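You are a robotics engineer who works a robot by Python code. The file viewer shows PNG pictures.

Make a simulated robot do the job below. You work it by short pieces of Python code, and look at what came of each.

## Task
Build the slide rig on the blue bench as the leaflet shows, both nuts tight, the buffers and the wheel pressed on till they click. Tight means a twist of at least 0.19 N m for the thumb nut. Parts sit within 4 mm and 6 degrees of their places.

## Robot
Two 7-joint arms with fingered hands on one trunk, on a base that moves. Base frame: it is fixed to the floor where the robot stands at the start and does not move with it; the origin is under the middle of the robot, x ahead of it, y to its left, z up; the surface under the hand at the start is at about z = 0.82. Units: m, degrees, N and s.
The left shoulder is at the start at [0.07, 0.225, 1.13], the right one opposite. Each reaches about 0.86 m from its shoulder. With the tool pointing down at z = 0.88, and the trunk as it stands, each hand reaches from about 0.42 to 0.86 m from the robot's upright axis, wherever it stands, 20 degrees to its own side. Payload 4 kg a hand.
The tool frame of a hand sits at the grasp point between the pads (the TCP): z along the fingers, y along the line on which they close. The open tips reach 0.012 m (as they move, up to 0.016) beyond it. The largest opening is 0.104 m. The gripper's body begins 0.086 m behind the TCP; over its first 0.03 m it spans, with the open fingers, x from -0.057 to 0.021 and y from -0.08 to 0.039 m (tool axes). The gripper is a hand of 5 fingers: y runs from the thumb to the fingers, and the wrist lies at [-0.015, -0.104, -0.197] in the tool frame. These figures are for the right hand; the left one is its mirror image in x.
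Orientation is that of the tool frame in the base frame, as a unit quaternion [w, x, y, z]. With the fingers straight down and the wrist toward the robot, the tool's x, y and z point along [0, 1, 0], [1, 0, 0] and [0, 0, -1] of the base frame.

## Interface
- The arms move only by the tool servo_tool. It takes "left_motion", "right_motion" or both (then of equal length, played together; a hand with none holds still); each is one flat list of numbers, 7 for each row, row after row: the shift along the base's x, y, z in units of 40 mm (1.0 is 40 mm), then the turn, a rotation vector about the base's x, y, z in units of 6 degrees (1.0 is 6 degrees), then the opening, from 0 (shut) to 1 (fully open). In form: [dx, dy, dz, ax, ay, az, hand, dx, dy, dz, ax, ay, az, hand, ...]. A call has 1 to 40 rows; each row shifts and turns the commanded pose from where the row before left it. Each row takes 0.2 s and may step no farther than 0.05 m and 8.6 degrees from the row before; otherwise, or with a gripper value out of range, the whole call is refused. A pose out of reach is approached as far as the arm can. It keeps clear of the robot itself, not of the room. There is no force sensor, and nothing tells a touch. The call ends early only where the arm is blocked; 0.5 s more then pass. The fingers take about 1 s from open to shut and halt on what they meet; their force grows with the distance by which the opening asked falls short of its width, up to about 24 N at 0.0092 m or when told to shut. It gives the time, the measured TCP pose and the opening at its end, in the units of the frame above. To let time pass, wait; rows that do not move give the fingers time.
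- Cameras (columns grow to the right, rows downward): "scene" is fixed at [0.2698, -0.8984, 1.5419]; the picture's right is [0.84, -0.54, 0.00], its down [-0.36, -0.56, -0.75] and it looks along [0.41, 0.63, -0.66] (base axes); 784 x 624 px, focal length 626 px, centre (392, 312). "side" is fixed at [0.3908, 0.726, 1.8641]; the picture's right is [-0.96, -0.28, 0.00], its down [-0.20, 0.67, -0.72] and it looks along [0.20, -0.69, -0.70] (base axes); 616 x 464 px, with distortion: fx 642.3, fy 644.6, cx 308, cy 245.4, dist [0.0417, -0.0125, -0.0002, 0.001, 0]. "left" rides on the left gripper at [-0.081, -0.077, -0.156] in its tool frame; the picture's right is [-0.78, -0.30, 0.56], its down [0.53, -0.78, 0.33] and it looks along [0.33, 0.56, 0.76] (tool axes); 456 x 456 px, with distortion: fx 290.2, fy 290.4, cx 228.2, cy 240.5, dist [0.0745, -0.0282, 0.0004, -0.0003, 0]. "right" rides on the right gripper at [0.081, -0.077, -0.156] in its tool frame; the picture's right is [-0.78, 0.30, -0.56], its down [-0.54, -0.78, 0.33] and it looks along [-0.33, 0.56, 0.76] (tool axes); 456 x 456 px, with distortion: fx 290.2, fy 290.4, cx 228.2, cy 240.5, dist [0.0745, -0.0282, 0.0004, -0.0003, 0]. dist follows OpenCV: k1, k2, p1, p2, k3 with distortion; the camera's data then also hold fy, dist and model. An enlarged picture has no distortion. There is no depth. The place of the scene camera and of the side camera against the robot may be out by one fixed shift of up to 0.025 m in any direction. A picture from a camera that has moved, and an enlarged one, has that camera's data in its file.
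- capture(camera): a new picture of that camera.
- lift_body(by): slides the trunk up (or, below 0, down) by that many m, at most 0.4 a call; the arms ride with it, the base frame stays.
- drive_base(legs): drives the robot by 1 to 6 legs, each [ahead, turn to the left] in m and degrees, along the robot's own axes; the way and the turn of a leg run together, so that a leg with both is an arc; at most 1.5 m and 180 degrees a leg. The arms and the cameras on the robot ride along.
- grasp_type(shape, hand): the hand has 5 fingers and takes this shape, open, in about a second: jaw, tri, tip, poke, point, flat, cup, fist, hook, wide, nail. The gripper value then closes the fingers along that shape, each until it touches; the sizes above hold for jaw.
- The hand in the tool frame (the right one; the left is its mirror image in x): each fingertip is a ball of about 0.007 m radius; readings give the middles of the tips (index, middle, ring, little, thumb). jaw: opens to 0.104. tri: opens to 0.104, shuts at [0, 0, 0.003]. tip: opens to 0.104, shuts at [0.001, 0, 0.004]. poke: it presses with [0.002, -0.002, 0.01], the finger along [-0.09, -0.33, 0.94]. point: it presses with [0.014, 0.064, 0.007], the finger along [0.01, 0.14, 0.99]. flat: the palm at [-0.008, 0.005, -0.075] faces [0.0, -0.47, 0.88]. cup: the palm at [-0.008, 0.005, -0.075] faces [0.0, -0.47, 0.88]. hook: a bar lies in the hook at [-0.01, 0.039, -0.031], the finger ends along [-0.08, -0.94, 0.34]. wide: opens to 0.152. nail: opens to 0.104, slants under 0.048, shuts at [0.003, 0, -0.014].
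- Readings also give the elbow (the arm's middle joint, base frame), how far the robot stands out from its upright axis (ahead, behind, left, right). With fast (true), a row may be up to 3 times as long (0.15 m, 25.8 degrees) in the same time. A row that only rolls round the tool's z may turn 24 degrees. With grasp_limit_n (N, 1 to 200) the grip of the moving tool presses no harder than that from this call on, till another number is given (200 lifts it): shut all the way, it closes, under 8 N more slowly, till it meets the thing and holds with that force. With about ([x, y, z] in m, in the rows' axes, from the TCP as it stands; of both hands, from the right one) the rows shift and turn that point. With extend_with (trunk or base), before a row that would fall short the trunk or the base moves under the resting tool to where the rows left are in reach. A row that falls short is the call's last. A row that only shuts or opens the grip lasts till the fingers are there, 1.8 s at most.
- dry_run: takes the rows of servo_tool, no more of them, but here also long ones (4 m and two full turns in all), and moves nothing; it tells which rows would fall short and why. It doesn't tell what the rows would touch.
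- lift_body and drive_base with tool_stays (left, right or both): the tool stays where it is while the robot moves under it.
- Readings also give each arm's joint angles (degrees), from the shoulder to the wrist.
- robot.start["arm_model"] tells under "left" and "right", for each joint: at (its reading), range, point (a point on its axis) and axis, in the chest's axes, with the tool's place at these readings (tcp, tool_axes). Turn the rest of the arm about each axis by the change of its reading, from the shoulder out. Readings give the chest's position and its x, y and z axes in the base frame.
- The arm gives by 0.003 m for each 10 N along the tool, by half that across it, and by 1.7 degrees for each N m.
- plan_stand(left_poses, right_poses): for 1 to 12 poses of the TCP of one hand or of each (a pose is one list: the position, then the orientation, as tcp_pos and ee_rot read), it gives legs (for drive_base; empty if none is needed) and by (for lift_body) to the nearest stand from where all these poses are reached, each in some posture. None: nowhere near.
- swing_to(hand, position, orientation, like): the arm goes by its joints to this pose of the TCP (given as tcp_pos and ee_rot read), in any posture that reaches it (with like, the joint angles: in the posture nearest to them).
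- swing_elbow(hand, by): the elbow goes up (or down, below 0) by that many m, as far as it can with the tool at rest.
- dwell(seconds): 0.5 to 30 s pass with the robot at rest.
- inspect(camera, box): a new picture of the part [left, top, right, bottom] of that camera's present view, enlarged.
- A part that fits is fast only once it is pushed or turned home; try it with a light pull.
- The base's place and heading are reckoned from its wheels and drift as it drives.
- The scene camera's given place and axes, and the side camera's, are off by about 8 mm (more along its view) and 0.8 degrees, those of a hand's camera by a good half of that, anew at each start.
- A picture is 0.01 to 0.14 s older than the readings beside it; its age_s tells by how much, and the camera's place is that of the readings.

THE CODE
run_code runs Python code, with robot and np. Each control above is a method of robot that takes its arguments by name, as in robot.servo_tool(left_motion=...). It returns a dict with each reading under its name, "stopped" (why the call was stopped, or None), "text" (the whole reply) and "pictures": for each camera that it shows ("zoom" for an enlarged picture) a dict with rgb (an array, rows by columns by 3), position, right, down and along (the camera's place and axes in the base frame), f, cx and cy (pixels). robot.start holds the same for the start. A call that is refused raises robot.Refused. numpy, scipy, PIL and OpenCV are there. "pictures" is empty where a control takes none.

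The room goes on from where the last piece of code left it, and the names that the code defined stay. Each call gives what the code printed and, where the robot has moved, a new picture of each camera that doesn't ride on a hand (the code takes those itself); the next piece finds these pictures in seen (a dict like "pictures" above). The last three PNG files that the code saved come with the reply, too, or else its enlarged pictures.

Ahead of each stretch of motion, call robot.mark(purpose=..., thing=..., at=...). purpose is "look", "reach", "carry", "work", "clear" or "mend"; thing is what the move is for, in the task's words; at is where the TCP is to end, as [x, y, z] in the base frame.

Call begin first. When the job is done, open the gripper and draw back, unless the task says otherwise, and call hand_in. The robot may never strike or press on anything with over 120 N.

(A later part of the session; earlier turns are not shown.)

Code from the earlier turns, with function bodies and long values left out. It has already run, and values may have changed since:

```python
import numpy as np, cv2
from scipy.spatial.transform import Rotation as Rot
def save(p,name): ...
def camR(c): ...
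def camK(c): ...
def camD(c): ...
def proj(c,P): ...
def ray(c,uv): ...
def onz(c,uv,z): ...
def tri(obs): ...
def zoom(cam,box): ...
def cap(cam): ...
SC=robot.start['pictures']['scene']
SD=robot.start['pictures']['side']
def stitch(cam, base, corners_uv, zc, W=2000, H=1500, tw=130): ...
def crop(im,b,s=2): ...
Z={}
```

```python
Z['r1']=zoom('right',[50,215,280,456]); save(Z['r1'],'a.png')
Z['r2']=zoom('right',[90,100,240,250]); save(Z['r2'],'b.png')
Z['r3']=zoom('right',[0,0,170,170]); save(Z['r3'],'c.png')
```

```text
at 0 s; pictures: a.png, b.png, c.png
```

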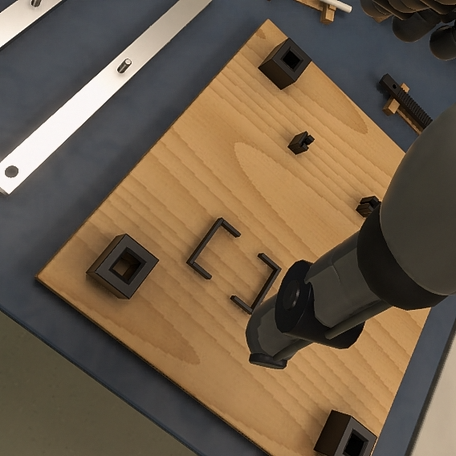

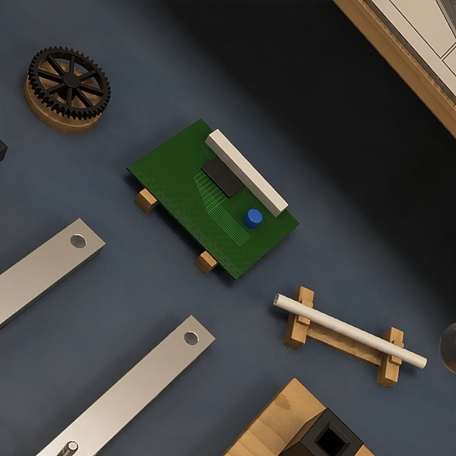

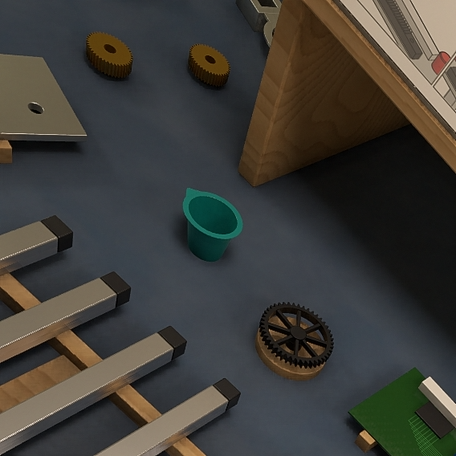

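```python
from scipy.optimize import least_squares
S0=robot.start
def qR(q): return Rot.from_quat([q[1],q[2],q[3],q[0]]).as_matrix()
def Rq(R):
    q=Rot.from_matrix(R).as_quat(); return [float(q[3]),float(q[0]),float(q[1]),float(q[2])]
for k,v in Z.items():
    v['cam']={'s':'scene','d':'side','l':'left','r':'right'}[k[0]]; v['stand']=0
OBS=[]
def ob(name,**kw):
    for k,uv in kw.items(): OBS.append((name,Z[k],np.array(uv,float)))
ob('deck_hf',s1=(574,136),d2=(125.5,126),l2=(130,61),r3=(35.5,107.5))
ob('deck_hn',s1=(143,141),d2=(352,359.5),l2=(100.5,376.5))
ob('deck_fr',s1=(612,155),d2=(130,94),l2=(155.5,34),r3=(87,135))
ob('deck_fl',s1=(612,99),d2=(61.5,140),l2=(87,45),r3=(41,55),d1=(475,315))
ob('deck_nl',s1=(117,104),d2=(326,421),l2=(47,400))
ob('deck_nr',s1=(101,161),d2=(397,364),l2=(126,414))
ob('nutA',s1=(696,88),d1=(396.5,276),l1=(300,365.5),r3=(110,48))
ob('nutB',d1=(324.5,194.5),l1=(319,231),r3=(209.5,59))
ob('wheel',s2=(204,168),d4=(243.5,304),l3=(340.5,136.5),r2=(70.5,79),r3=(298,332))
ob('cup',s2=(165.5,53),d4=(153.5,377),l3=(90,216),r3=(213,217))
ob('bar2_hf',s2=(188,424),d4=(457.5,194),r2=(191,338),d3=(40.5,357))
ob('bar1_hf',s2=(113,310),r2=(78,241),s1=(639,466))
ob('pcb_nr',s2=(296,381),d4=(381.5,173),r2=(236,278.5))
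ob('pcb_nl',s2=(225,257),d4=(308,259),r2=(126,168))
ob('pcb_fr',s2=(444,347),d4=(291,135),r2=(299,223))
ob('pcb_fl',s2=(367,225),d4=(214,221),r2=(202,119))
ob('b_fl',s4=(492,38),d3=(48,286),r1=(268,19))
ob('b_nl',s4=(71,152),d3=(431,428),r1=(36,277))
ob('b_nr',s4=(192,609),d3=(580,163))
ob('b_fr',s4=(711,420),d3=(232,49))
ob('wsock',s4=(426,347),d3=(350,136.5))
ob('rack_l',s3=(68.5,240.5),d5=(278,325))
ob('rack_r',s3=(201,460),d5=(373,218))
CAL={k:np.zeros(6) for k in ['scene','side','left','right']}
def fix(c,cal=None):
    cal=CAL if cal is None else cal
    x=cal[c['cam']]; R=camR(c)
    d=dict(c); d['position']=np.array(c['position'])+R.T@x[:3]
    R2=Rot.from_rotvec(x[3:]).as_matrix()@R
    d['right'],d['down'],d['along']=R2
    return d
names=sorted(set(o[0] for o in OBS))
P0={n:tri([(c,uv) for m,c,uv in OBS if m==n])[0] for n in names}
cams=list(CAL)
flat=[['b_fl','b_nl','b_nr','b_fr'],['deck_hf','deck_hn','deck_fr','deck_fl','deck_nl','deck_nr'],['nutA','nutB'],['bar1_hf','bar2_hf'],['rack_l','rack_r'],['pcb_nr','pcb_nl','pcb_fr','pcb_fl']]
def res(x):
    cal={k:x[6*i:6*i+6] for i,k in enumerate(cams)}
    sh=x[24:27]; P={n:x[27+3*i:30+3*i] for i,n in enumerate(names)}
    r=[]
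    for n,c,uv in OBS: r+=list((proj(fix(c,cal),P[n])[0]-uv)/1.0)
    for k in ['left','right']: r+=list(cal[k][:3]/0.003)+list(cal[k][3:]/np.radians(0.3))
    for k,c in [('scene',SC),('side',SD)]: r+=list((camR(c).T@cal[k][:3]-sh)/0.006)+list(cal[k][3:]/np.radians(0.5))
    r+=list(sh/0.012)
    for f in flat:
        zz=np.array([P[n][2] for n in f]); r+=list((zz-zz.mean())/0.0002)
    return np.array(r)
x0=np.r_[np.zeros(27),np.concatenate([P0[n] for n in names])]
s=least_squares(res,x0,x_scale=0.01)
for i,k in enumerate(cams): CAL[k]=s.x[6*i:6*i+6]; print(k,CAL[k][:3]*1000,np.degrees(CAL[k][3:]))
print('shift',s.x[24:27]); rr=s.fun[:2*len(OBS)]; print('rms',rr.std(),abs(rr).max())
PT={n:s.x[27+3*i:30+3*i] for i,n in enumerate(names)}
for n in names: print(n,PT[n])
```

```text
scene [ -1.8005 -12.9483  -0.7352] [-0.0497 -0.3496  0.017 ]
side [ -4.2531  -9.6135 -11.9382] [ 0.1416 -0.0621 -0.0521]
left [-2.7668 -1.0054 -0.3903] [-0.2069  0.2066 -0.057 ]
right [-0.6813  3.1178  1.9199] [0.3327 0.0284 0.6006]
shift [0.0028 0.0047 0.0113]
rms 0.4477398880668315 1.872238680608632
b_fl [ 0.6902 -0.3264  0.8437]
b_fr [ 0.6269 -0.6186  0.8438]
b_nl [ 0.4183 -0.2674  0.8438]
b_nr [ 0.3558 -0.5601  0.8437]
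bar1_hf [ 0.688  -0.184   0.8381]
bar2_hf [ 0.6766 -0.2635  0.8381]
cup [ 0.7995 -0.0521  0.856 ]
deck_fl [0.8286 0.074  0.8431]
deck_fr [0.8006 0.0274 0.843 ]
deck_hf [0.7932 0.0528 0.8431]
deck_hn [0.6028 0.1701 0.8431]
deck_nl [0.6049 0.2109 0.8431]
deck_nr [0.5771 0.1647 0.843 ]
nutA [0.8744 0.062  0.8401]
nutB [0.9286 0.0273 0.8401]
pcb_fl [ 0.8178 -0.1972  0.8388]
pcb_fr [ 0.7965 -0.2838  0.8388]
pcb_nl [ 0.7496 -0.1808  0.8389]
pcb_nr [ 0.7293 -0.2672  0.8389]
rack_l [ 0.7098 -0.4824  0.8449]
rack_r [ 0.6839 -0.5893  0.8449]
wheel [ 0.7723 -0.1287  0.8467]
wsock [ 0.5179 -0.5133  0.8667]
at 0 s; pictures: none, as the robot has not moved
```

```python
import time
d1=(PT['b_fl']-PT['b_nl'])+(PT['b_fr']-PT['b_nr']); d2=(PT['b_nl']-PT['b_nr'])+(PT['b_fl']-PT['b_fr'])
TH=(np.arctan2(d1[1],d1[0])+np.arctan2(d2[1],d2[0])-np.pi/2)/2; print(np.degrees(TH),np.linalg.norm(d1)/2,np.linalg.norm(d2)/2)
RB=Rot.from_euler('z',TH).as_matrix()
def W(p): return np.array(p,float)@RB.T     # bench (u,v,z) -> world
def B(p): return np.array(p,float)@RB
for n in names: print(n,B(PT[n]))
SC=dict(SC,cam='scene'); SD=dict(SD,cam='side')
def ortho(c,ur,vr,z,res=0.001,img=None):
    us=np.arange(ur[1],ur[0],-res); vs=np.arange(vr[1],vr[0],-res)
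    V,U=np.meshgrid(vs,us); P=W(np.c_[U.ravel(),V.ravel(),np.full(U.size,z)])
    m=proj(fix(c),P).reshape(len(us),len(vs),2).astype(np.float32)
    return cv2.remap(c['rgb'] if img is None else img,m[...,0],m[...,1],cv2.INTER_CUBIC)
def grid(im,ur,vr,res,step):
    im=im.copy()
    for u in np.arange(np.ceil(ur[0]/step)*step,ur[1],step):
        y=int(round((ur[1]-u)/res)); cv2.line(im,(0,y),(im.shape[1],y),(255,255,0),1); cv2.putText(im,'%.2f'%u,(2,y-2),0,0.4,(255,255,255),1)
    for v in np.arange(np.ceil(vr[0]/step)*step,vr[1],step):
        x=int(round((vr[1]-v)/res)); cv2.line(im,(x,0),(x,im.shape[0]),(255,255,0),1); cv2.putText(im,'%.2f'%v,(x+2,12),0,0.4,(255,255,255),1)
    return im
ur=(0.38,1.12); vr=(-0.75,0.55)
save(np.vstack([grid(ortho(c,ur,vr,0.83),ur,vr,0.001,0.1) for c in (SC,SD)]),'a.png')
```

```text
-12.170605812080131 0.27778347230214057 0.2991197445091783
b_fl [ 0.7435 -0.1736  0.8437]
b_fr [ 0.7433 -0.4726  0.8438]
b_nl [ 0.4652 -0.1732  0.8438]
b_nr [ 0.4659 -0.4725  0.8437]
bar1_hf [ 0.7113 -0.0348  0.8381]
bar2_hf [ 0.717  -0.1149  0.8381]
cup [0.7925 0.1177 0.856 ]
deck_fl [0.7944 0.2471 0.8431]
deck_fr [0.7769 0.1956 0.843 ]
deck_hf [0.7642 0.2188 0.8431]
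deck_hn [0.5534 0.2933 0.8431]
deck_nl [0.5469 0.3337 0.8431]
deck_nr [0.5294 0.2827 0.843 ]
nutA [0.8417 0.245  0.8401]
nutB [0.902  0.2225 0.8401]
pcb_fl [ 0.8409 -0.0204  0.8388]
pcb_fr [ 0.8385 -0.1095  0.8388]
pcb_nl [ 0.7709 -0.0187  0.8389]
pcb_nr [ 0.7693 -0.1075  0.8389]
rack_l [ 0.7955 -0.3219  0.8449]
rack_r [ 0.7928 -0.4319  0.8449]
wheel [0.7821 0.037  0.8467]
wsock [ 0.6145 -0.3926  0.8667]
at 0 s; pictures: a.png
```

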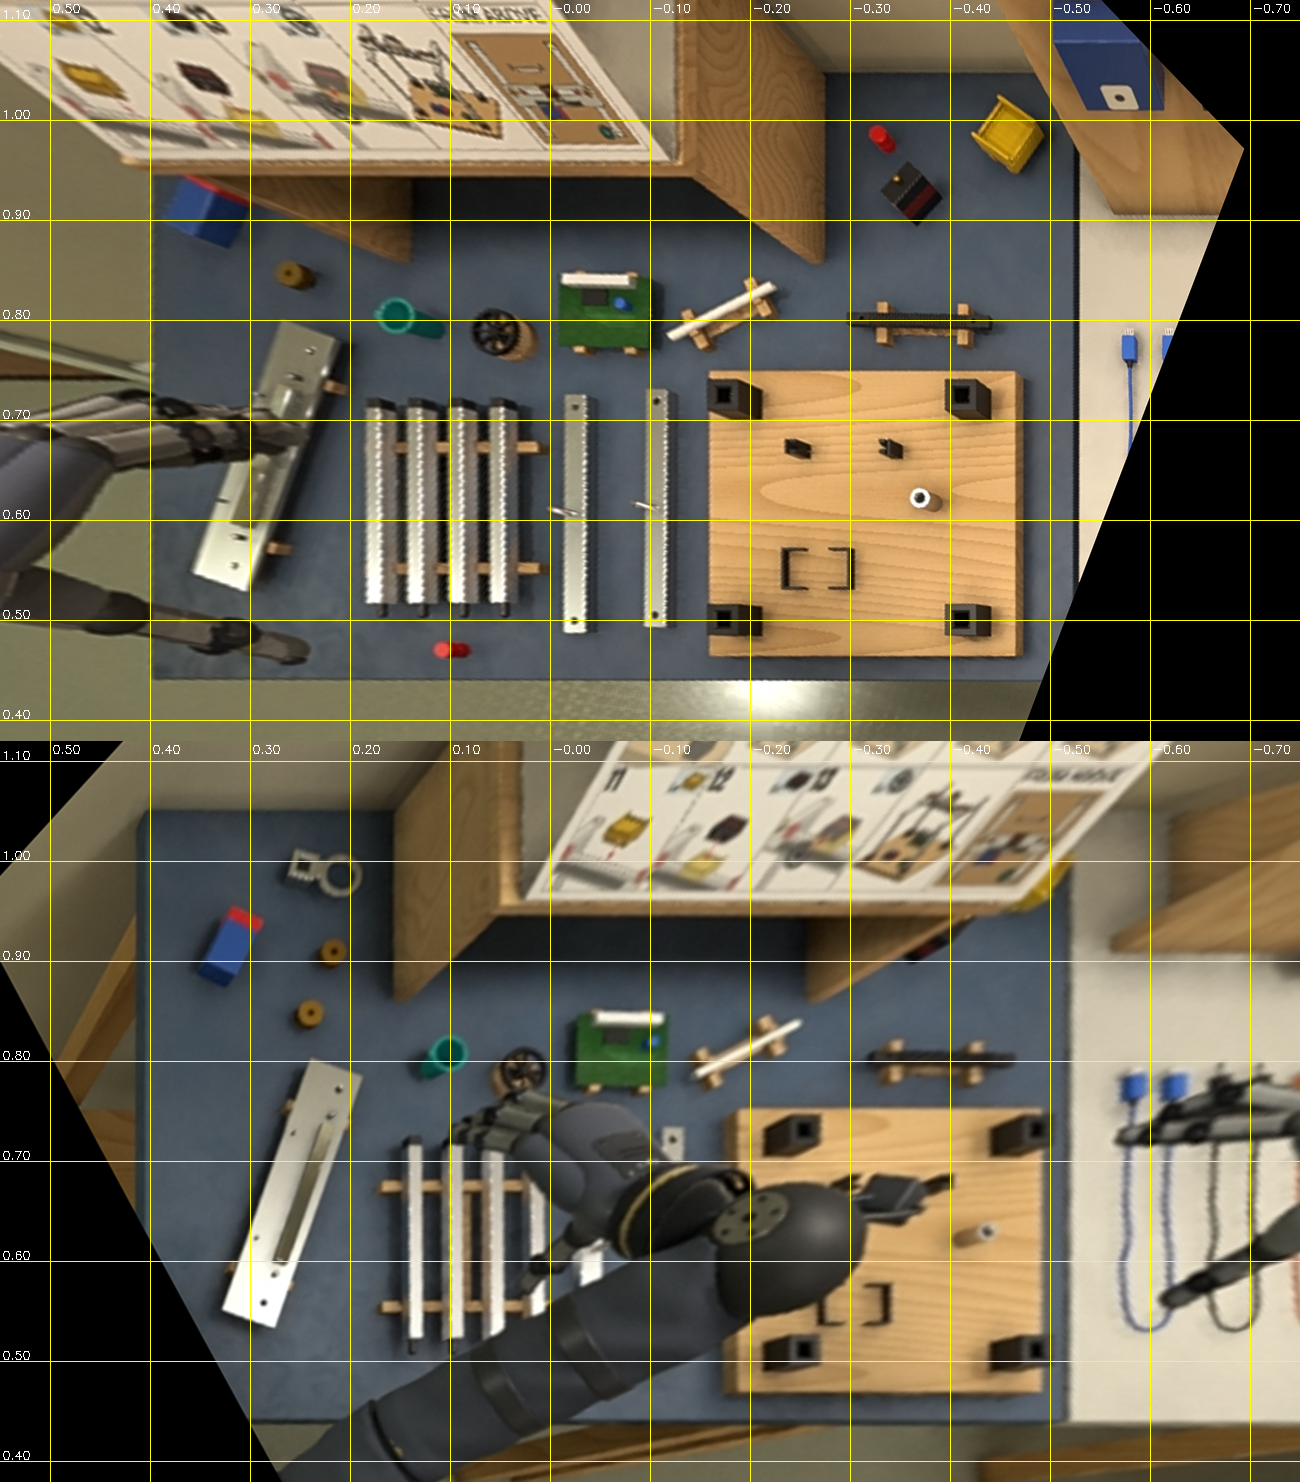

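```python
ST=dict(robot.start)
def tcp(h,s=None):
    s=ST if s is None else s
    return np.array(s[h+'_tcp_pos']),qR(s[h+'_ee_rot'])
def tips(h,s=None):
    s=ST if s is None else s
    p,R=tcp(h,s); return p+np.array(s[h+'_fingertips'])@R.T
BASE={'scene':SC,'side':SD}
def zat(cam,P,half=0.03,minw=None):
    # enlarged picture round world point P
    if cam in BASE: c=BASE[cam]
    else: c=dict(cap(cam),cam=cam)
    h,w=c['rgb'].shape[:2]
    uv=proj(fix(c),P)[0]; d=np.dot(np.array(P)-c['position'],c['along'])
    hh=max(half*c['f']/d,h/12.); hw=hh*w/h
    hh=min(hh,h/2); hw=min(hw,w/2)
    u0=np.clip(uv[0]-hw,0,w-2*hw); v0=np.clip(uv[1]-hh,0,h-2*hh)
    z=zoom(cam,[round(u0),round(v0),round(u0+2*hw),round(v0+2*hh)]); z['cam']=cam
    z['st']={k:v for k,v in ST.items() if k not in('pictures','text','arm_model')}
    return z
def circ(im,c,P,r,col=(0,255,0)):
    cf=fix(c)
    for p in np.atleast_2d(P):
        uv=proj(cf,p)[0]; d=np.dot(p-cf['position'],cf['along'])
        cv2.circle(im,tuple(int(x*16) for x in uv),int(16*r*c['f']/d),col,1,cv2.LINE_AA,4)
def gam(im,g=0.6): return (255*(im/255.)**g).astype(np.uint8)
def hcat(ims):
    H=max(i.shape[0] for i in ims)
    return np.hstack([np.pad(i,((0,H-i.shape[0]),(0,4),(0,0))) for i in ims])
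def vcat(ims):
    Wd=max(i.shape[1] for i in ims)
    return np.vstack([np.pad(i,((0,4),(0,Wd-i.shape[1]),(0,0))) for i in ims])
rows=[]
for h in ['left','right']:
    ims=[]
    for cam in ['scene','side']:
        z=zat(cam,tcp(h)[0],0.075); im=gam(z['rgb']); circ(im,z,tips(h),0.007); ims.append(im); Z['tip'+h+cam]=z
    rows.append(hcat(ims))
save(vcat(rows),'a.png')
```

```text
at 0 s; pictures: a.png
```

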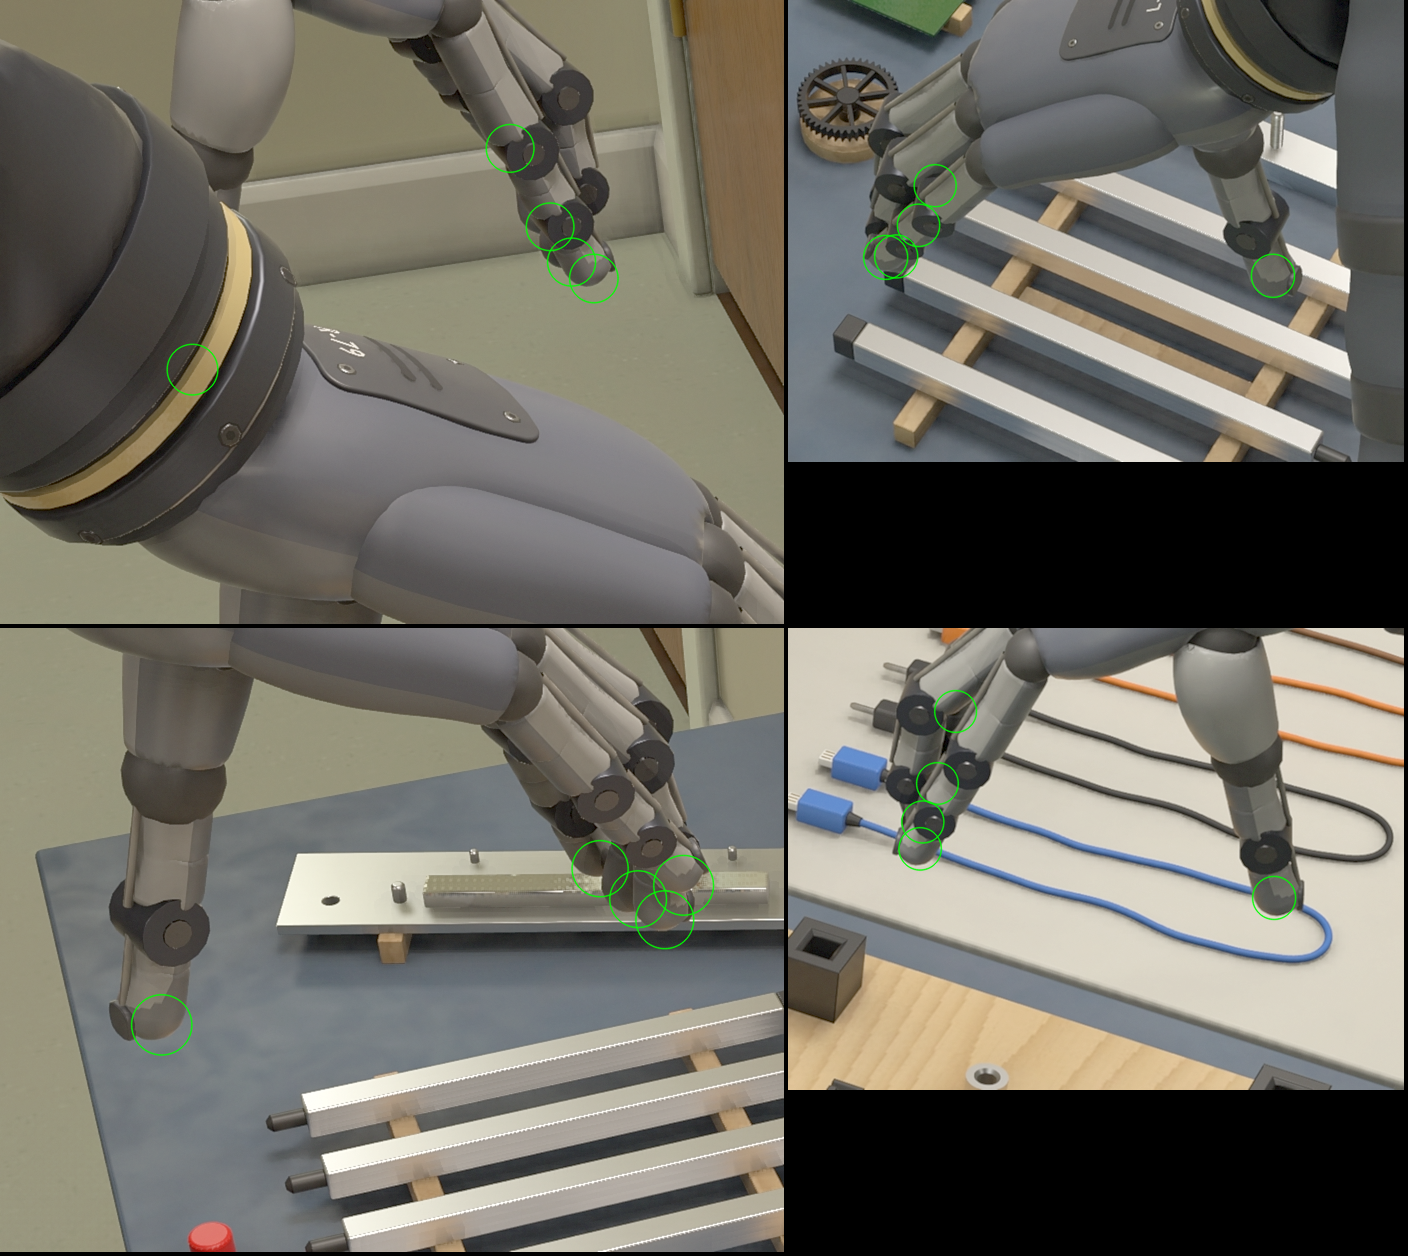

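```python
rows=[]
for h in ['left','right']:
    ims=[]
    for i in [0,4]:
        z=zat(h,tips(h)[i],0.03); im=gam(z['rgb']); circ(im,z,tips(h),0.007); ims.append(im); Z['tip%s%d'%(h,i)]=z
        print(h,i,proj(fix(z),tips(h)))
    rows.append(hcat(ims))
save(vcat(rows),'a.png')
```

```text
left 0 [[ 226.7928  226.1086]
 [ 138.9949  296.489 ]
 [  24.687   346.4972]
 [-152.2053  380.4555]
 [ 529.2599 1191.6805]]
left 4 [[   9.1943 -465.2762]
 [ -54.0981 -414.5398]
 [-136.5014 -378.4894]
 [-264.021  -354.0093]
 [ 227.2395  230.7937]]
right 0 [[ 229.3634  227.4318]
 [ 320.5799  285.5077]
 [ 430.3577  351.4726]
 [ 613.129   377.5424]
 [ -66.6543 1169.1803]]
right 4 [[ 442.4142 -453.6271]
 [ 508.7301 -411.405 ]
 [ 588.5402 -363.4475]
 [ 721.4177 -344.4944]
 [ 227.2048  231.0385]]
at 0 s; pictures: a.png
```

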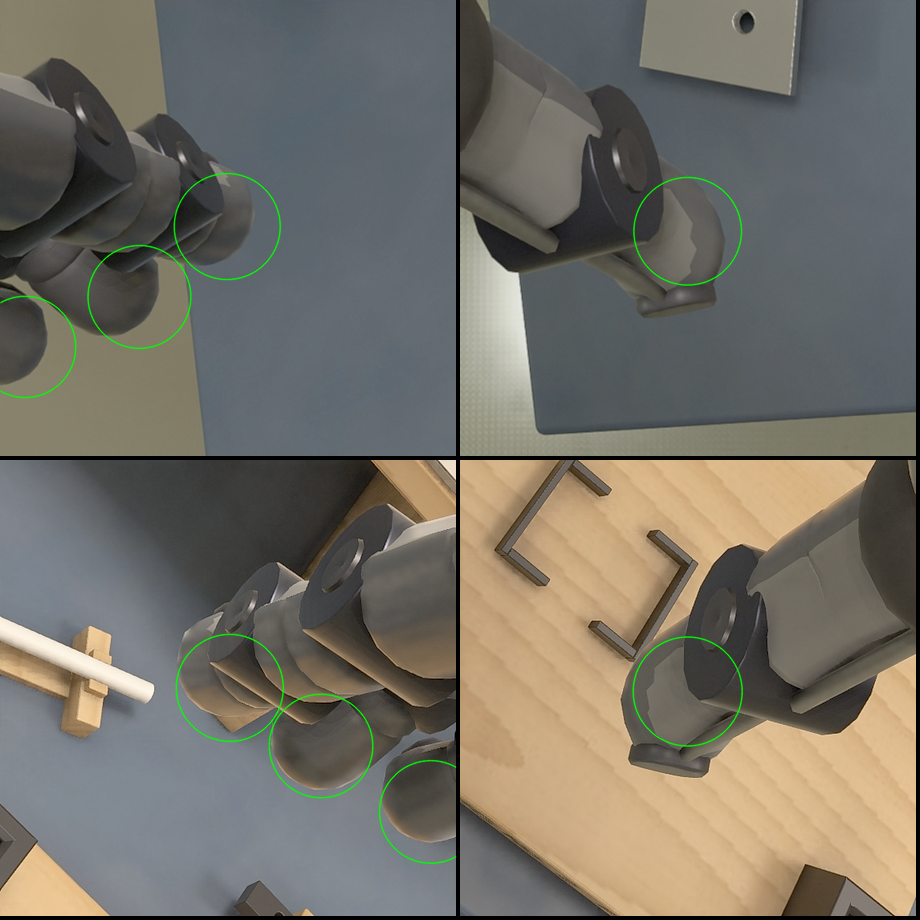

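```python
TIPN=np.array([[0.0058,0.0587,0.003],[-0.011,0.0592,0.004],[-0.028,0.0597,0],[-0.0434,0.057,-0.019],[0,-0.0595,0.0023]])
def tipn(h,i):
    p,R=tcp(h,S0); t=TIPN[i]*([1,1,1] if h=='right' else [-1,1,1]); return p+R@t
KN=[]  # known points: (P, cam, uv, sigma_m)
for h,i,k,uv in [('right',4,'tiprightscene',(159,383)),('right',3,'tiprightscene',(679,243)),('right',2,'tiprightscene',(661,280)),('left',1,'tipleftscene',(590,265)),
    ('left',4,'tipleftside',(485,273)),('right',4,'tiprightside',(486,268)),('right',0,'tiprightside',(132,219)),
    ('left',0,'tipleft0',(204,215)),('left',1,'tipleft0',(108,286)),('left',2,'tipleft0',(-1,336)),('left',4,'tipleft4',(211,243)),
    ('right',0,'tipright0',(230,207)),('right',1,'tipright0',(322,280)),('right',2,'tipright0',(432,334)),('right',4,'tipright4',(215,245))]:
    KN.append((tipn(h,i),Z[k],np.array(uv,float),0.0008))
def BA(verbose=True):
    global PT,names
    names=sorted(set(o[0] for o in OBS))
    P0={n:PT[n] if n in PT else tri([(fix(c),uv) for m,c,uv in OBS if m==n])[0] for n in names}
    def res(x):
        cal={k:x[6*i:6*i+6] for i,k in enumerate(cams)}
        sh=x[24:27]; P={n:x[27+3*i:30+3*i] for i,n in enumerate(names)}
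        r=[]; fc={}
        def F(c):
            if id(c) not in fc: fc[id(c)]=fix(c,cal)
            return fc[id(c)]
        for n,c,uv in OBS: r+=list((proj(F(c),P[n])[0]-uv)/0.8)
        for p,c,uv,sg in KN: r+=list((proj(F(c),p)[0]-uv)/c['f']*np.dot(p-c['position'],c['along'])/sg)
        for k in ['left','right']: r+=list(cal[k][:3]/0.003)+list(cal[k][3:]/np.radians(0.3))
        for k,c in [('scene',SC),('side',SD)]: r+=list((camR(c).T@cal[k][:3]-sh)/0.006)+list(cal[k][3:]/np.radians(0.5))
        r+=list(sh/0.012)
        for f in flat:
            zz=np.array([P[n][2] for n in f]); r+=list((zz-zz.mean())/0.0002)
        return np.array(r)
    x0=np.r_[np.concatenate([CAL[k] for k in cams]),np.zeros(3),np.concatenate([P0[n] for n in names])]
    s=least_squares(res,x0,x_scale=0.01)
    for i,k in enumerate(cams): CAL[k]=s.x[6*i:6*i+6]; print(k,CAL[k][:3]*1000,np.degrees(CAL[k][3:]))
    rr=s.fun[:2*len(OBS)]; print('rms',rr.std(),abs(rr).max()); print('known',s.fun[2*len(OBS):2*len(OBS)+2*len(KN)].round(1))
    PT={n:s.x[27+3*i:30+3*i] for i,n in enumerate(names)}
    cov=np.linalg.inv(s.jac.T@s.jac); i=27+3*names.index('wsock'); print('sd',np.sqrt(np.diag(cov))[i:i+3]*1000)
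BA()
d1=(PT['b_fl']-PT['b_nl'])+(PT['b_fr']-PT['b_nr']); d2=(PT['b_nl']-PT['b_nr'])+(PT['b_fl']-PT['b_fr'])
TH=(np.arctan2(d1[1],d1[0])+np.arctan2(d2[1],d2[0])-np.pi/2)/2; print(np.degrees(TH),np.linalg.norm(d1)/2,np.linalg.norm(d2)/2)
RB=Rot.from_euler('z',TH).as_matrix()
for n in names: print(n,B(PT[n]))
def look(key,P,half,cams_,g=0.6,name='a.png',ret=False):
    ims=[]
    for cam in cams_:
        z=zat(cam,W(P),half); Z[key+'_'+cam]=z; ims.append(gam(z['rgb'],g))
    if ret: return ims
    save(hcat(ims),name)
for cam,nm in zip(['scene','side','right'],'abc'):
    look('hold',[0.553,-0.282,0.845],0.045,[cam],name=nm+'.png')
```

```text
scene [ 1.1337 -8.603  -1.6469] [-0.19   -0.1852  0.1919]
side [ -2.2082 -10.2743 -12.8024] [0.2203 0.015  0.149 ]
left [ 1.2299 -1.3175 -0.4825] [0.0653 0.5918 0.0133]
right [0.606  4.8939 3.3305] [0.1995 0.2453 0.7532]
rms 0.5975566288138533 2.3757934029519134
known [-1.2  0.5  0.7  0.8  2.  -0.1 -4.  -3.8 -1.1  0.1  1.9  0.3 -1.4 -0.3  0.9  0.5  1.9  0.   1.7  0.7 -1.1 -2.2 -0.1  0.3 -0.3  0.1 -0.   0.6  0.4
 -1.1]
sd [0.729  0.9377 1.0979]
-11.927563880856887 0.27820910675424715 0.299963525764478
b_fl [ 0.743  -0.1771  0.8413]
b_fr [ 0.7425 -0.4769  0.8414]
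b_nl [ 0.4643 -0.1769  0.8414]
b_nr [ 0.4648 -0.477   0.8413]
bar1_hf [ 0.7108 -0.0379  0.8359]
bar2_hf [ 0.7165 -0.1183  0.8359]
cup [0.7921 0.1149 0.8541]
deck_fl [0.7941 0.2445 0.8414]
deck_fr [0.7765 0.1929 0.8414]
deck_hf [0.7638 0.2162 0.8415]
deck_hn [0.5528 0.2907 0.8415]
deck_nl [0.5463 0.3312 0.8414]
deck_nr [0.5288 0.28   0.8414]
nutA [0.8414 0.2424 0.8385]
nutB [0.9017 0.2199 0.8384]
pcb_fl [ 0.8407 -0.0234  0.8366]
pcb_fr [ 0.8381 -0.1128  0.8367]
pcb_nl [ 0.7705 -0.0218  0.8367]
pcb_nr [ 0.7688 -0.1108  0.8367]
rack_l [ 0.7951 -0.3258  0.8423]
rack_r [ 0.7923 -0.436   0.8423]
wheel [0.7818 0.0342 0.8444]
wsock [ 0.6137 -0.3968  0.8643]
at 0 s; pictures: a.png, b.png, c.png
```

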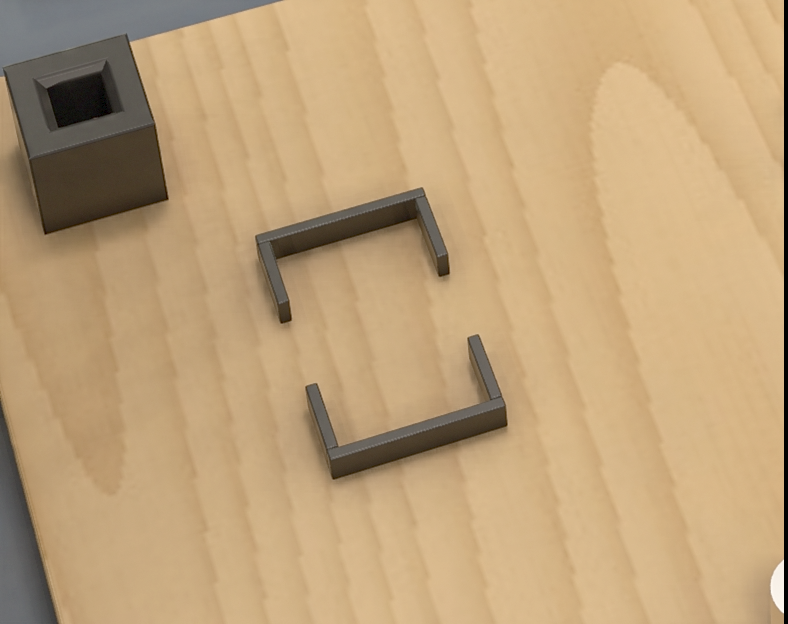

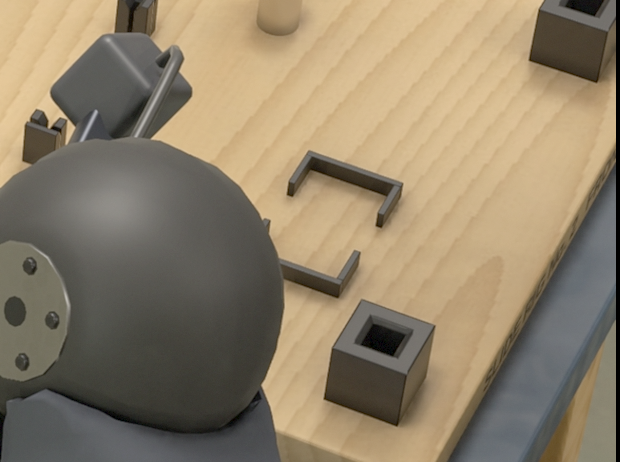

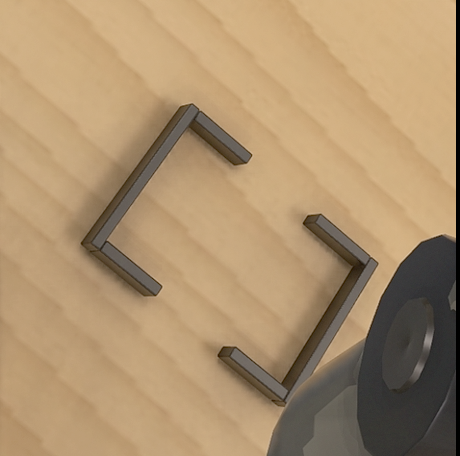

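```python
KN[3]=(tipn('left',0),)+KN[3][1:]
BA()
d1=(PT['b_fl']-PT['b_nl'])+(PT['b_fr']-PT['b_nr']); d2=(PT['b_nl']-PT['b_nr'])+(PT['b_fl']-PT['b_fr'])
TH=(np.arctan2(d1[1],d1[0])+np.arctan2(d2[1],d2[0])-np.pi/2)/2; print(np.degrees(TH),np.linalg.norm(d1)/2,np.linalg.norm(d2)/2)
RB=Rot.from_euler('z',TH).as_matrix()
for n in names: print(n,B(PT[n]))
def T(*a):
    P,e=tri([(fix(Z[k]),uv) for k,uv in zip(a[::2],a[1::2])]); return np.r_[B(P),e.max()*1000]
def OZ(k,uv,z): return B(onz(fix(Z[k]),uv,z))
print('holder top corners')
print(T('hold_scene',(256,236),'hold_right',(84,243),'hold_side',(338,284)))
print(T('hold_scene',(422,188),'hold_right',(191,103)))
print(T('hold_scene',(331,457),'hold_side',(403,183)))
print(T('hold_scene',(505,405),'hold_right',(378,262),'hold_side',(309,151)))
print('socket NL')
for a,b in [((4,68),(406,375)),((127,35),(331,349)),((155,123),(362,300)),((30,158),(436,324))]: print(T('hold_scene',a,'hold_side',b))
ims=look('bat',[0.905,0.335,0.835],0.045,['side','left','scene'],ret=True); save(hcat(ims),'a.png')
ims=look('ring',[0.975,0.24,0.835],0.04,['side','left'],ret=True); save(hcat(ims),'b.png')
ims=look('pcb',[0.805,-0.067,0.835],0.055,['scene','side','right'],ret=True); save(hcat(ims),'c.png')
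```

```text
scene [ -1.3634 -11.2345  -4.1696] [ 0.091  -0.4323  0.0558]
side [ -4.7996 -10.1157 -14.2999] [ 0.2069 -0.0833  0.0197]
left [0.024  0.0163 2.139 ] [-0.2762  0.1555  0.0379]
right [-0.1203  3.9329  4.1301] [0.4889 0.036  0.6854]
rms 0.5582477235090739 2.332102681027308
known [-1.6  0.2 -0.1  0.3  1.2 -0.8  0.1  0.1  0.1 -0.2  1.4  0.1 -1.6 -0.2  0.2  0.2  0.9 -0.   0.4  0.7 -0.6 -0.7 -0.2  0.  -0.4 -0.2 -0.   0.3  0.6
 -0.5]
sd [0.7327 0.943  1.1046]
-12.16804850294684 0.2791720156163349 0.300239573171297
b_fl [ 0.7448 -0.1762  0.8396]
b_fr [ 0.7446 -0.4764  0.8398]
b_nl [ 0.4653 -0.176   0.8397]
b_nr [ 0.4658 -0.4763  0.8396]
bar1_hf [ 0.7125 -0.0369  0.8337]
bar2_hf [ 0.7182 -0.1173  0.8337]
cup [0.7941 0.1162 0.8512]
deck_fl [0.7961 0.2461 0.838 ]
deck_fr [0.7785 0.1945 0.8379]
deck_hf [0.7658 0.2178 0.838 ]
deck_hn [0.554  0.2923 0.838 ]
deck_nl [0.5474 0.3328 0.8379]
deck_nr [0.5299 0.2816 0.8379]
nutA [0.8437 0.2441 0.8349]
nutB [0.9044 0.2215 0.8349]
pcb_fl [ 0.8428 -0.0224  0.8342]
pcb_fr [ 0.8403 -0.1118  0.8343]
pcb_nl [ 0.7724 -0.0208  0.8343]
pcb_nr [ 0.7708 -0.1098  0.8344]
rack_l [ 0.7972 -0.3251  0.8406]
rack_r [ 0.7945 -0.4354  0.8406]
wheel [0.7837 0.0352 0.842 ]
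wsock [ 0.6151 -0.396   0.8629]
holder top corners
[ 0.5298 -0.2522  0.8484  1.1369]
[ 0.5704 -0.2526  0.8484  0.3496]
[ 0.5298 -0.319   0.8491  0.0721]
[ 0.5703 -0.319   0.8488  0.4831]
socket NL
[ 0.4842 -0.1992  0.8688  0.2275]
[ 0.5139 -0.199   0.8684  0.2672]
[ 0.5136 -0.2285  0.869   0.0476]
[ 0.4841 -0.2291  0.8696  0.0916]
at 0 s; pictures: a.png, b.png, c.png
```

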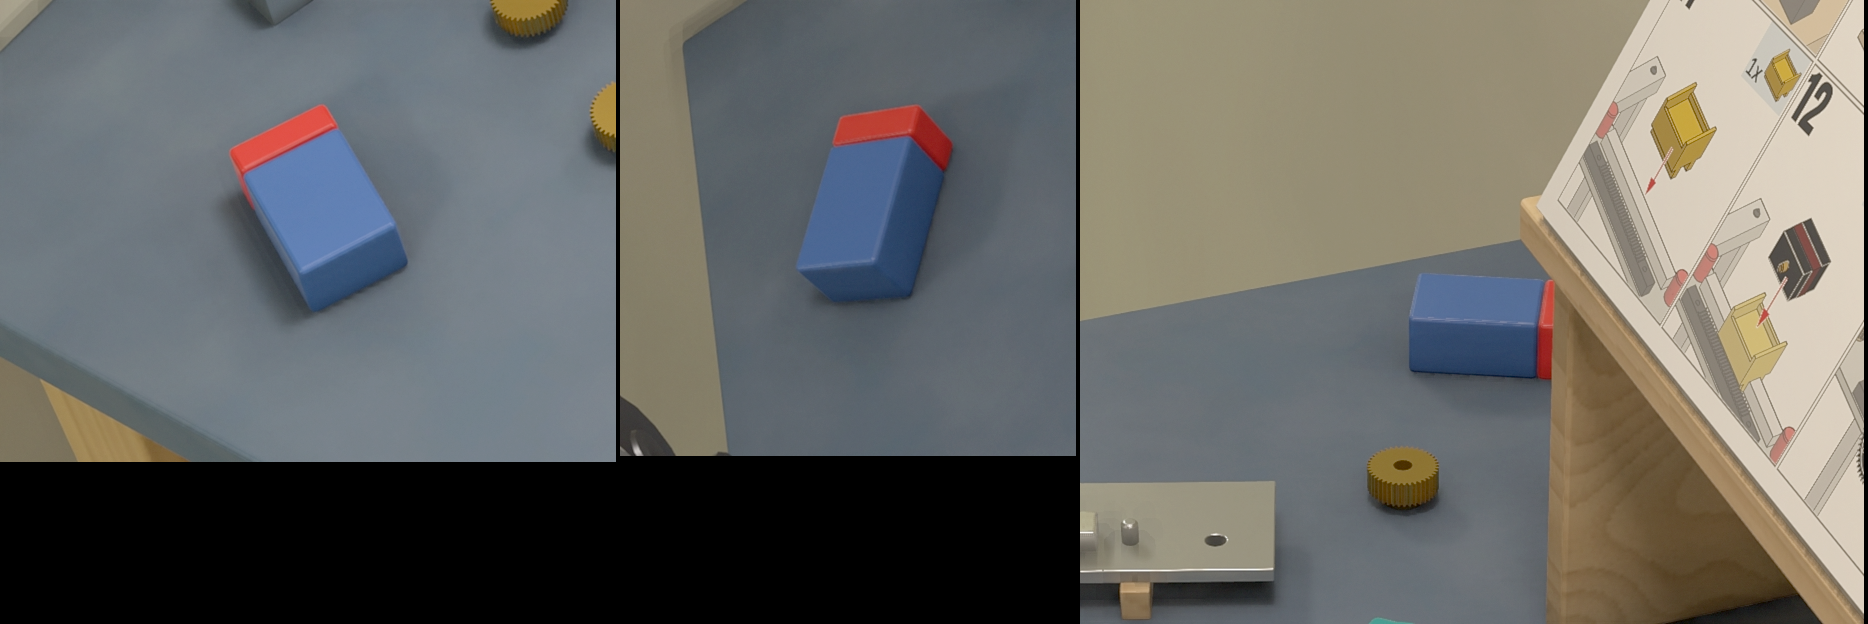

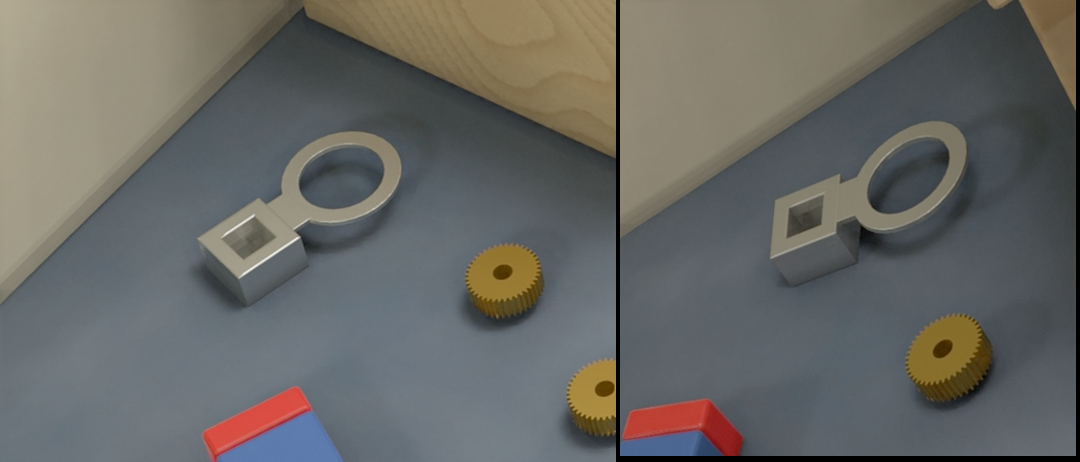

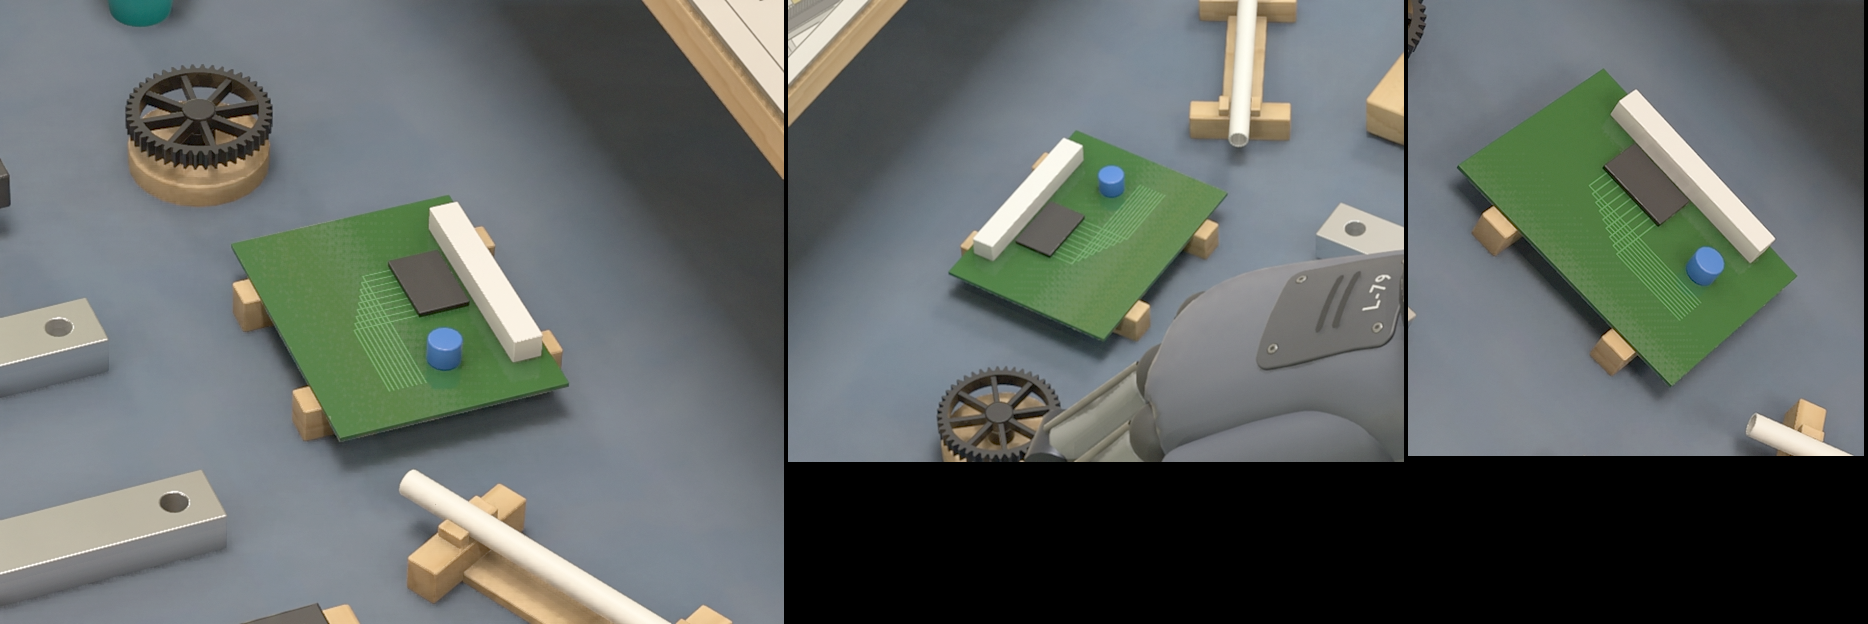

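```python
PIC={}
def reg(key,cams_):
    x=0; L=[]
    for cam in cams_:
        z=Z[key+'_'+cam]; L.append((z,x)); x+=z['rgb'].shape[1]+4
    PIC[key]=L
def look(key,P,half,cams_,g=0.6,name='a.png',draw=None):
    ims=[]
    for cam in cams_:
        z=zat(cam,W(P),half); Z[key+'_'+cam]=z; im=gam(z['rgb'],g)
        if draw: draw(im,z)
        ims.append(im)
    reg(key,cams_); save(hcat(ims),name)
def which(key,uv):
    for z,x in PIC[key][::-1]:
        if uv[0]>=x: return z,np.array([uv[0]-x,uv[1]],float)
def TT(key,*uvs):
    o=[which(key,uv) for uv in uvs]
    P,e=tri([(fix(z),uv) for z,uv in o]); return np.r_[B(P),e.max()*1000]
def TZ(key,uv,zz):
    z,uv=which(key,uv); return B(onz(fix(z),uv,zz))
reg('bat',['side','left','scene']); reg('ring',['side','left']); reg('pcb',['scene','side','right'])
print('battery top corners')
bt=[TT('bat',(230,150),(838,116)),TT('bat',(325,104),(920,105)),TT('bat',(399,225),(880,263),(1410,318)),TT('bat',(303,271),(798,267),(1418,275))]
for b in bt: print(b)
print('bottom',TT('bat',(407,266),(911,296),(1410,372)),TT('bat',(314,310),(832,301)))
print('ring collar top')
for a,b in [((199,239),(775,200)),((260,199),(840,175)),((302,238),(838,232)),((241,279),(771,258))]: print(TT('ring',a,b))
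print('bottom',TT('ring',(247,303),(791,284)),TT('ring',(308,263),(857,262)))
print('hole',TT('ring',(248,237),(806,216)),'ring c',TT('ring',(342,178),(912,177)))
print('pcb corners')
for c in [((233,244),(1104,335),(1459,167)),((450,196),(951,272),(1603,69)),((568,381),(1076,131),(1796,276)),((340,434),(1227,195),(1672,384))]: print(TT('pcb',*c))
print('conn top')
for c in [((430,208),(992,250),(1621,101)),((458,204),(975,242),(1637,91)),((542,347),(1067,141),(1774,238)),((513,351),(1084,148),(1758,251))]: print(TT('pcb',*c))
print('cap',TT('pcb',(445,341),(1111,177),(1707,264)))
look('slots',[0.667,-0.318,0.85],0.055,['scene','side','right'],g=0.5,name='a.png')
look('rod',[0.805,-0.19,0.845],0.05,['scene','side','right'],name='b.png')
look('posts',[0.61,0.09,0.84],0.1,['scene','side','left'],name='c.png')
```

```text
battery top corners
[0.9419 0.3266 0.8454 0.1443]
[0.9275 0.2966 0.8442 0.0259]
[0.875  0.3222 0.8436 0.9476]
[0.8898 0.3514 0.8443 0.3669]
bottom [0.8759 0.3235 0.8209 0.0894] [0.8899 0.3524 0.8229 0.3405]
ring collar top
[1.0035 0.2613 0.8373 0.0063]
[0.9971 0.2374 0.8367 0.1694]
[0.9737 0.2433 0.8361 0.0854]
[0.9795 0.2676 0.8369 0.0361]
bottom [0.9804 0.2677 0.8226 0.3892] [0.9741 0.2437 0.8216 0.6104]
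hole [0.9896 0.2524 0.8363 0.4018] ring c [0.9798 0.2152 0.8345 0.2774]
pcb corners
[ 0.7728 -0.0213  0.835   0.6648]
[ 0.8424 -0.0225  0.8343  0.5304]
[ 0.8403 -0.1116  0.8345  0.3671]
[ 0.7707 -0.1095  0.8346  0.6994]
conn top
[ 0.8308 -0.0346  0.8419  0.8231]
[ 0.8392 -0.0353  0.8415  0.9505]
[ 0.8376 -0.0994  0.8404  1.7181]
[ 0.8289 -0.0988  0.8407  1.1256]
cap [ 0.8109 -0.0902  0.841   0.6719]
at 0 s; pictures: a.png, b.png, c.png
```

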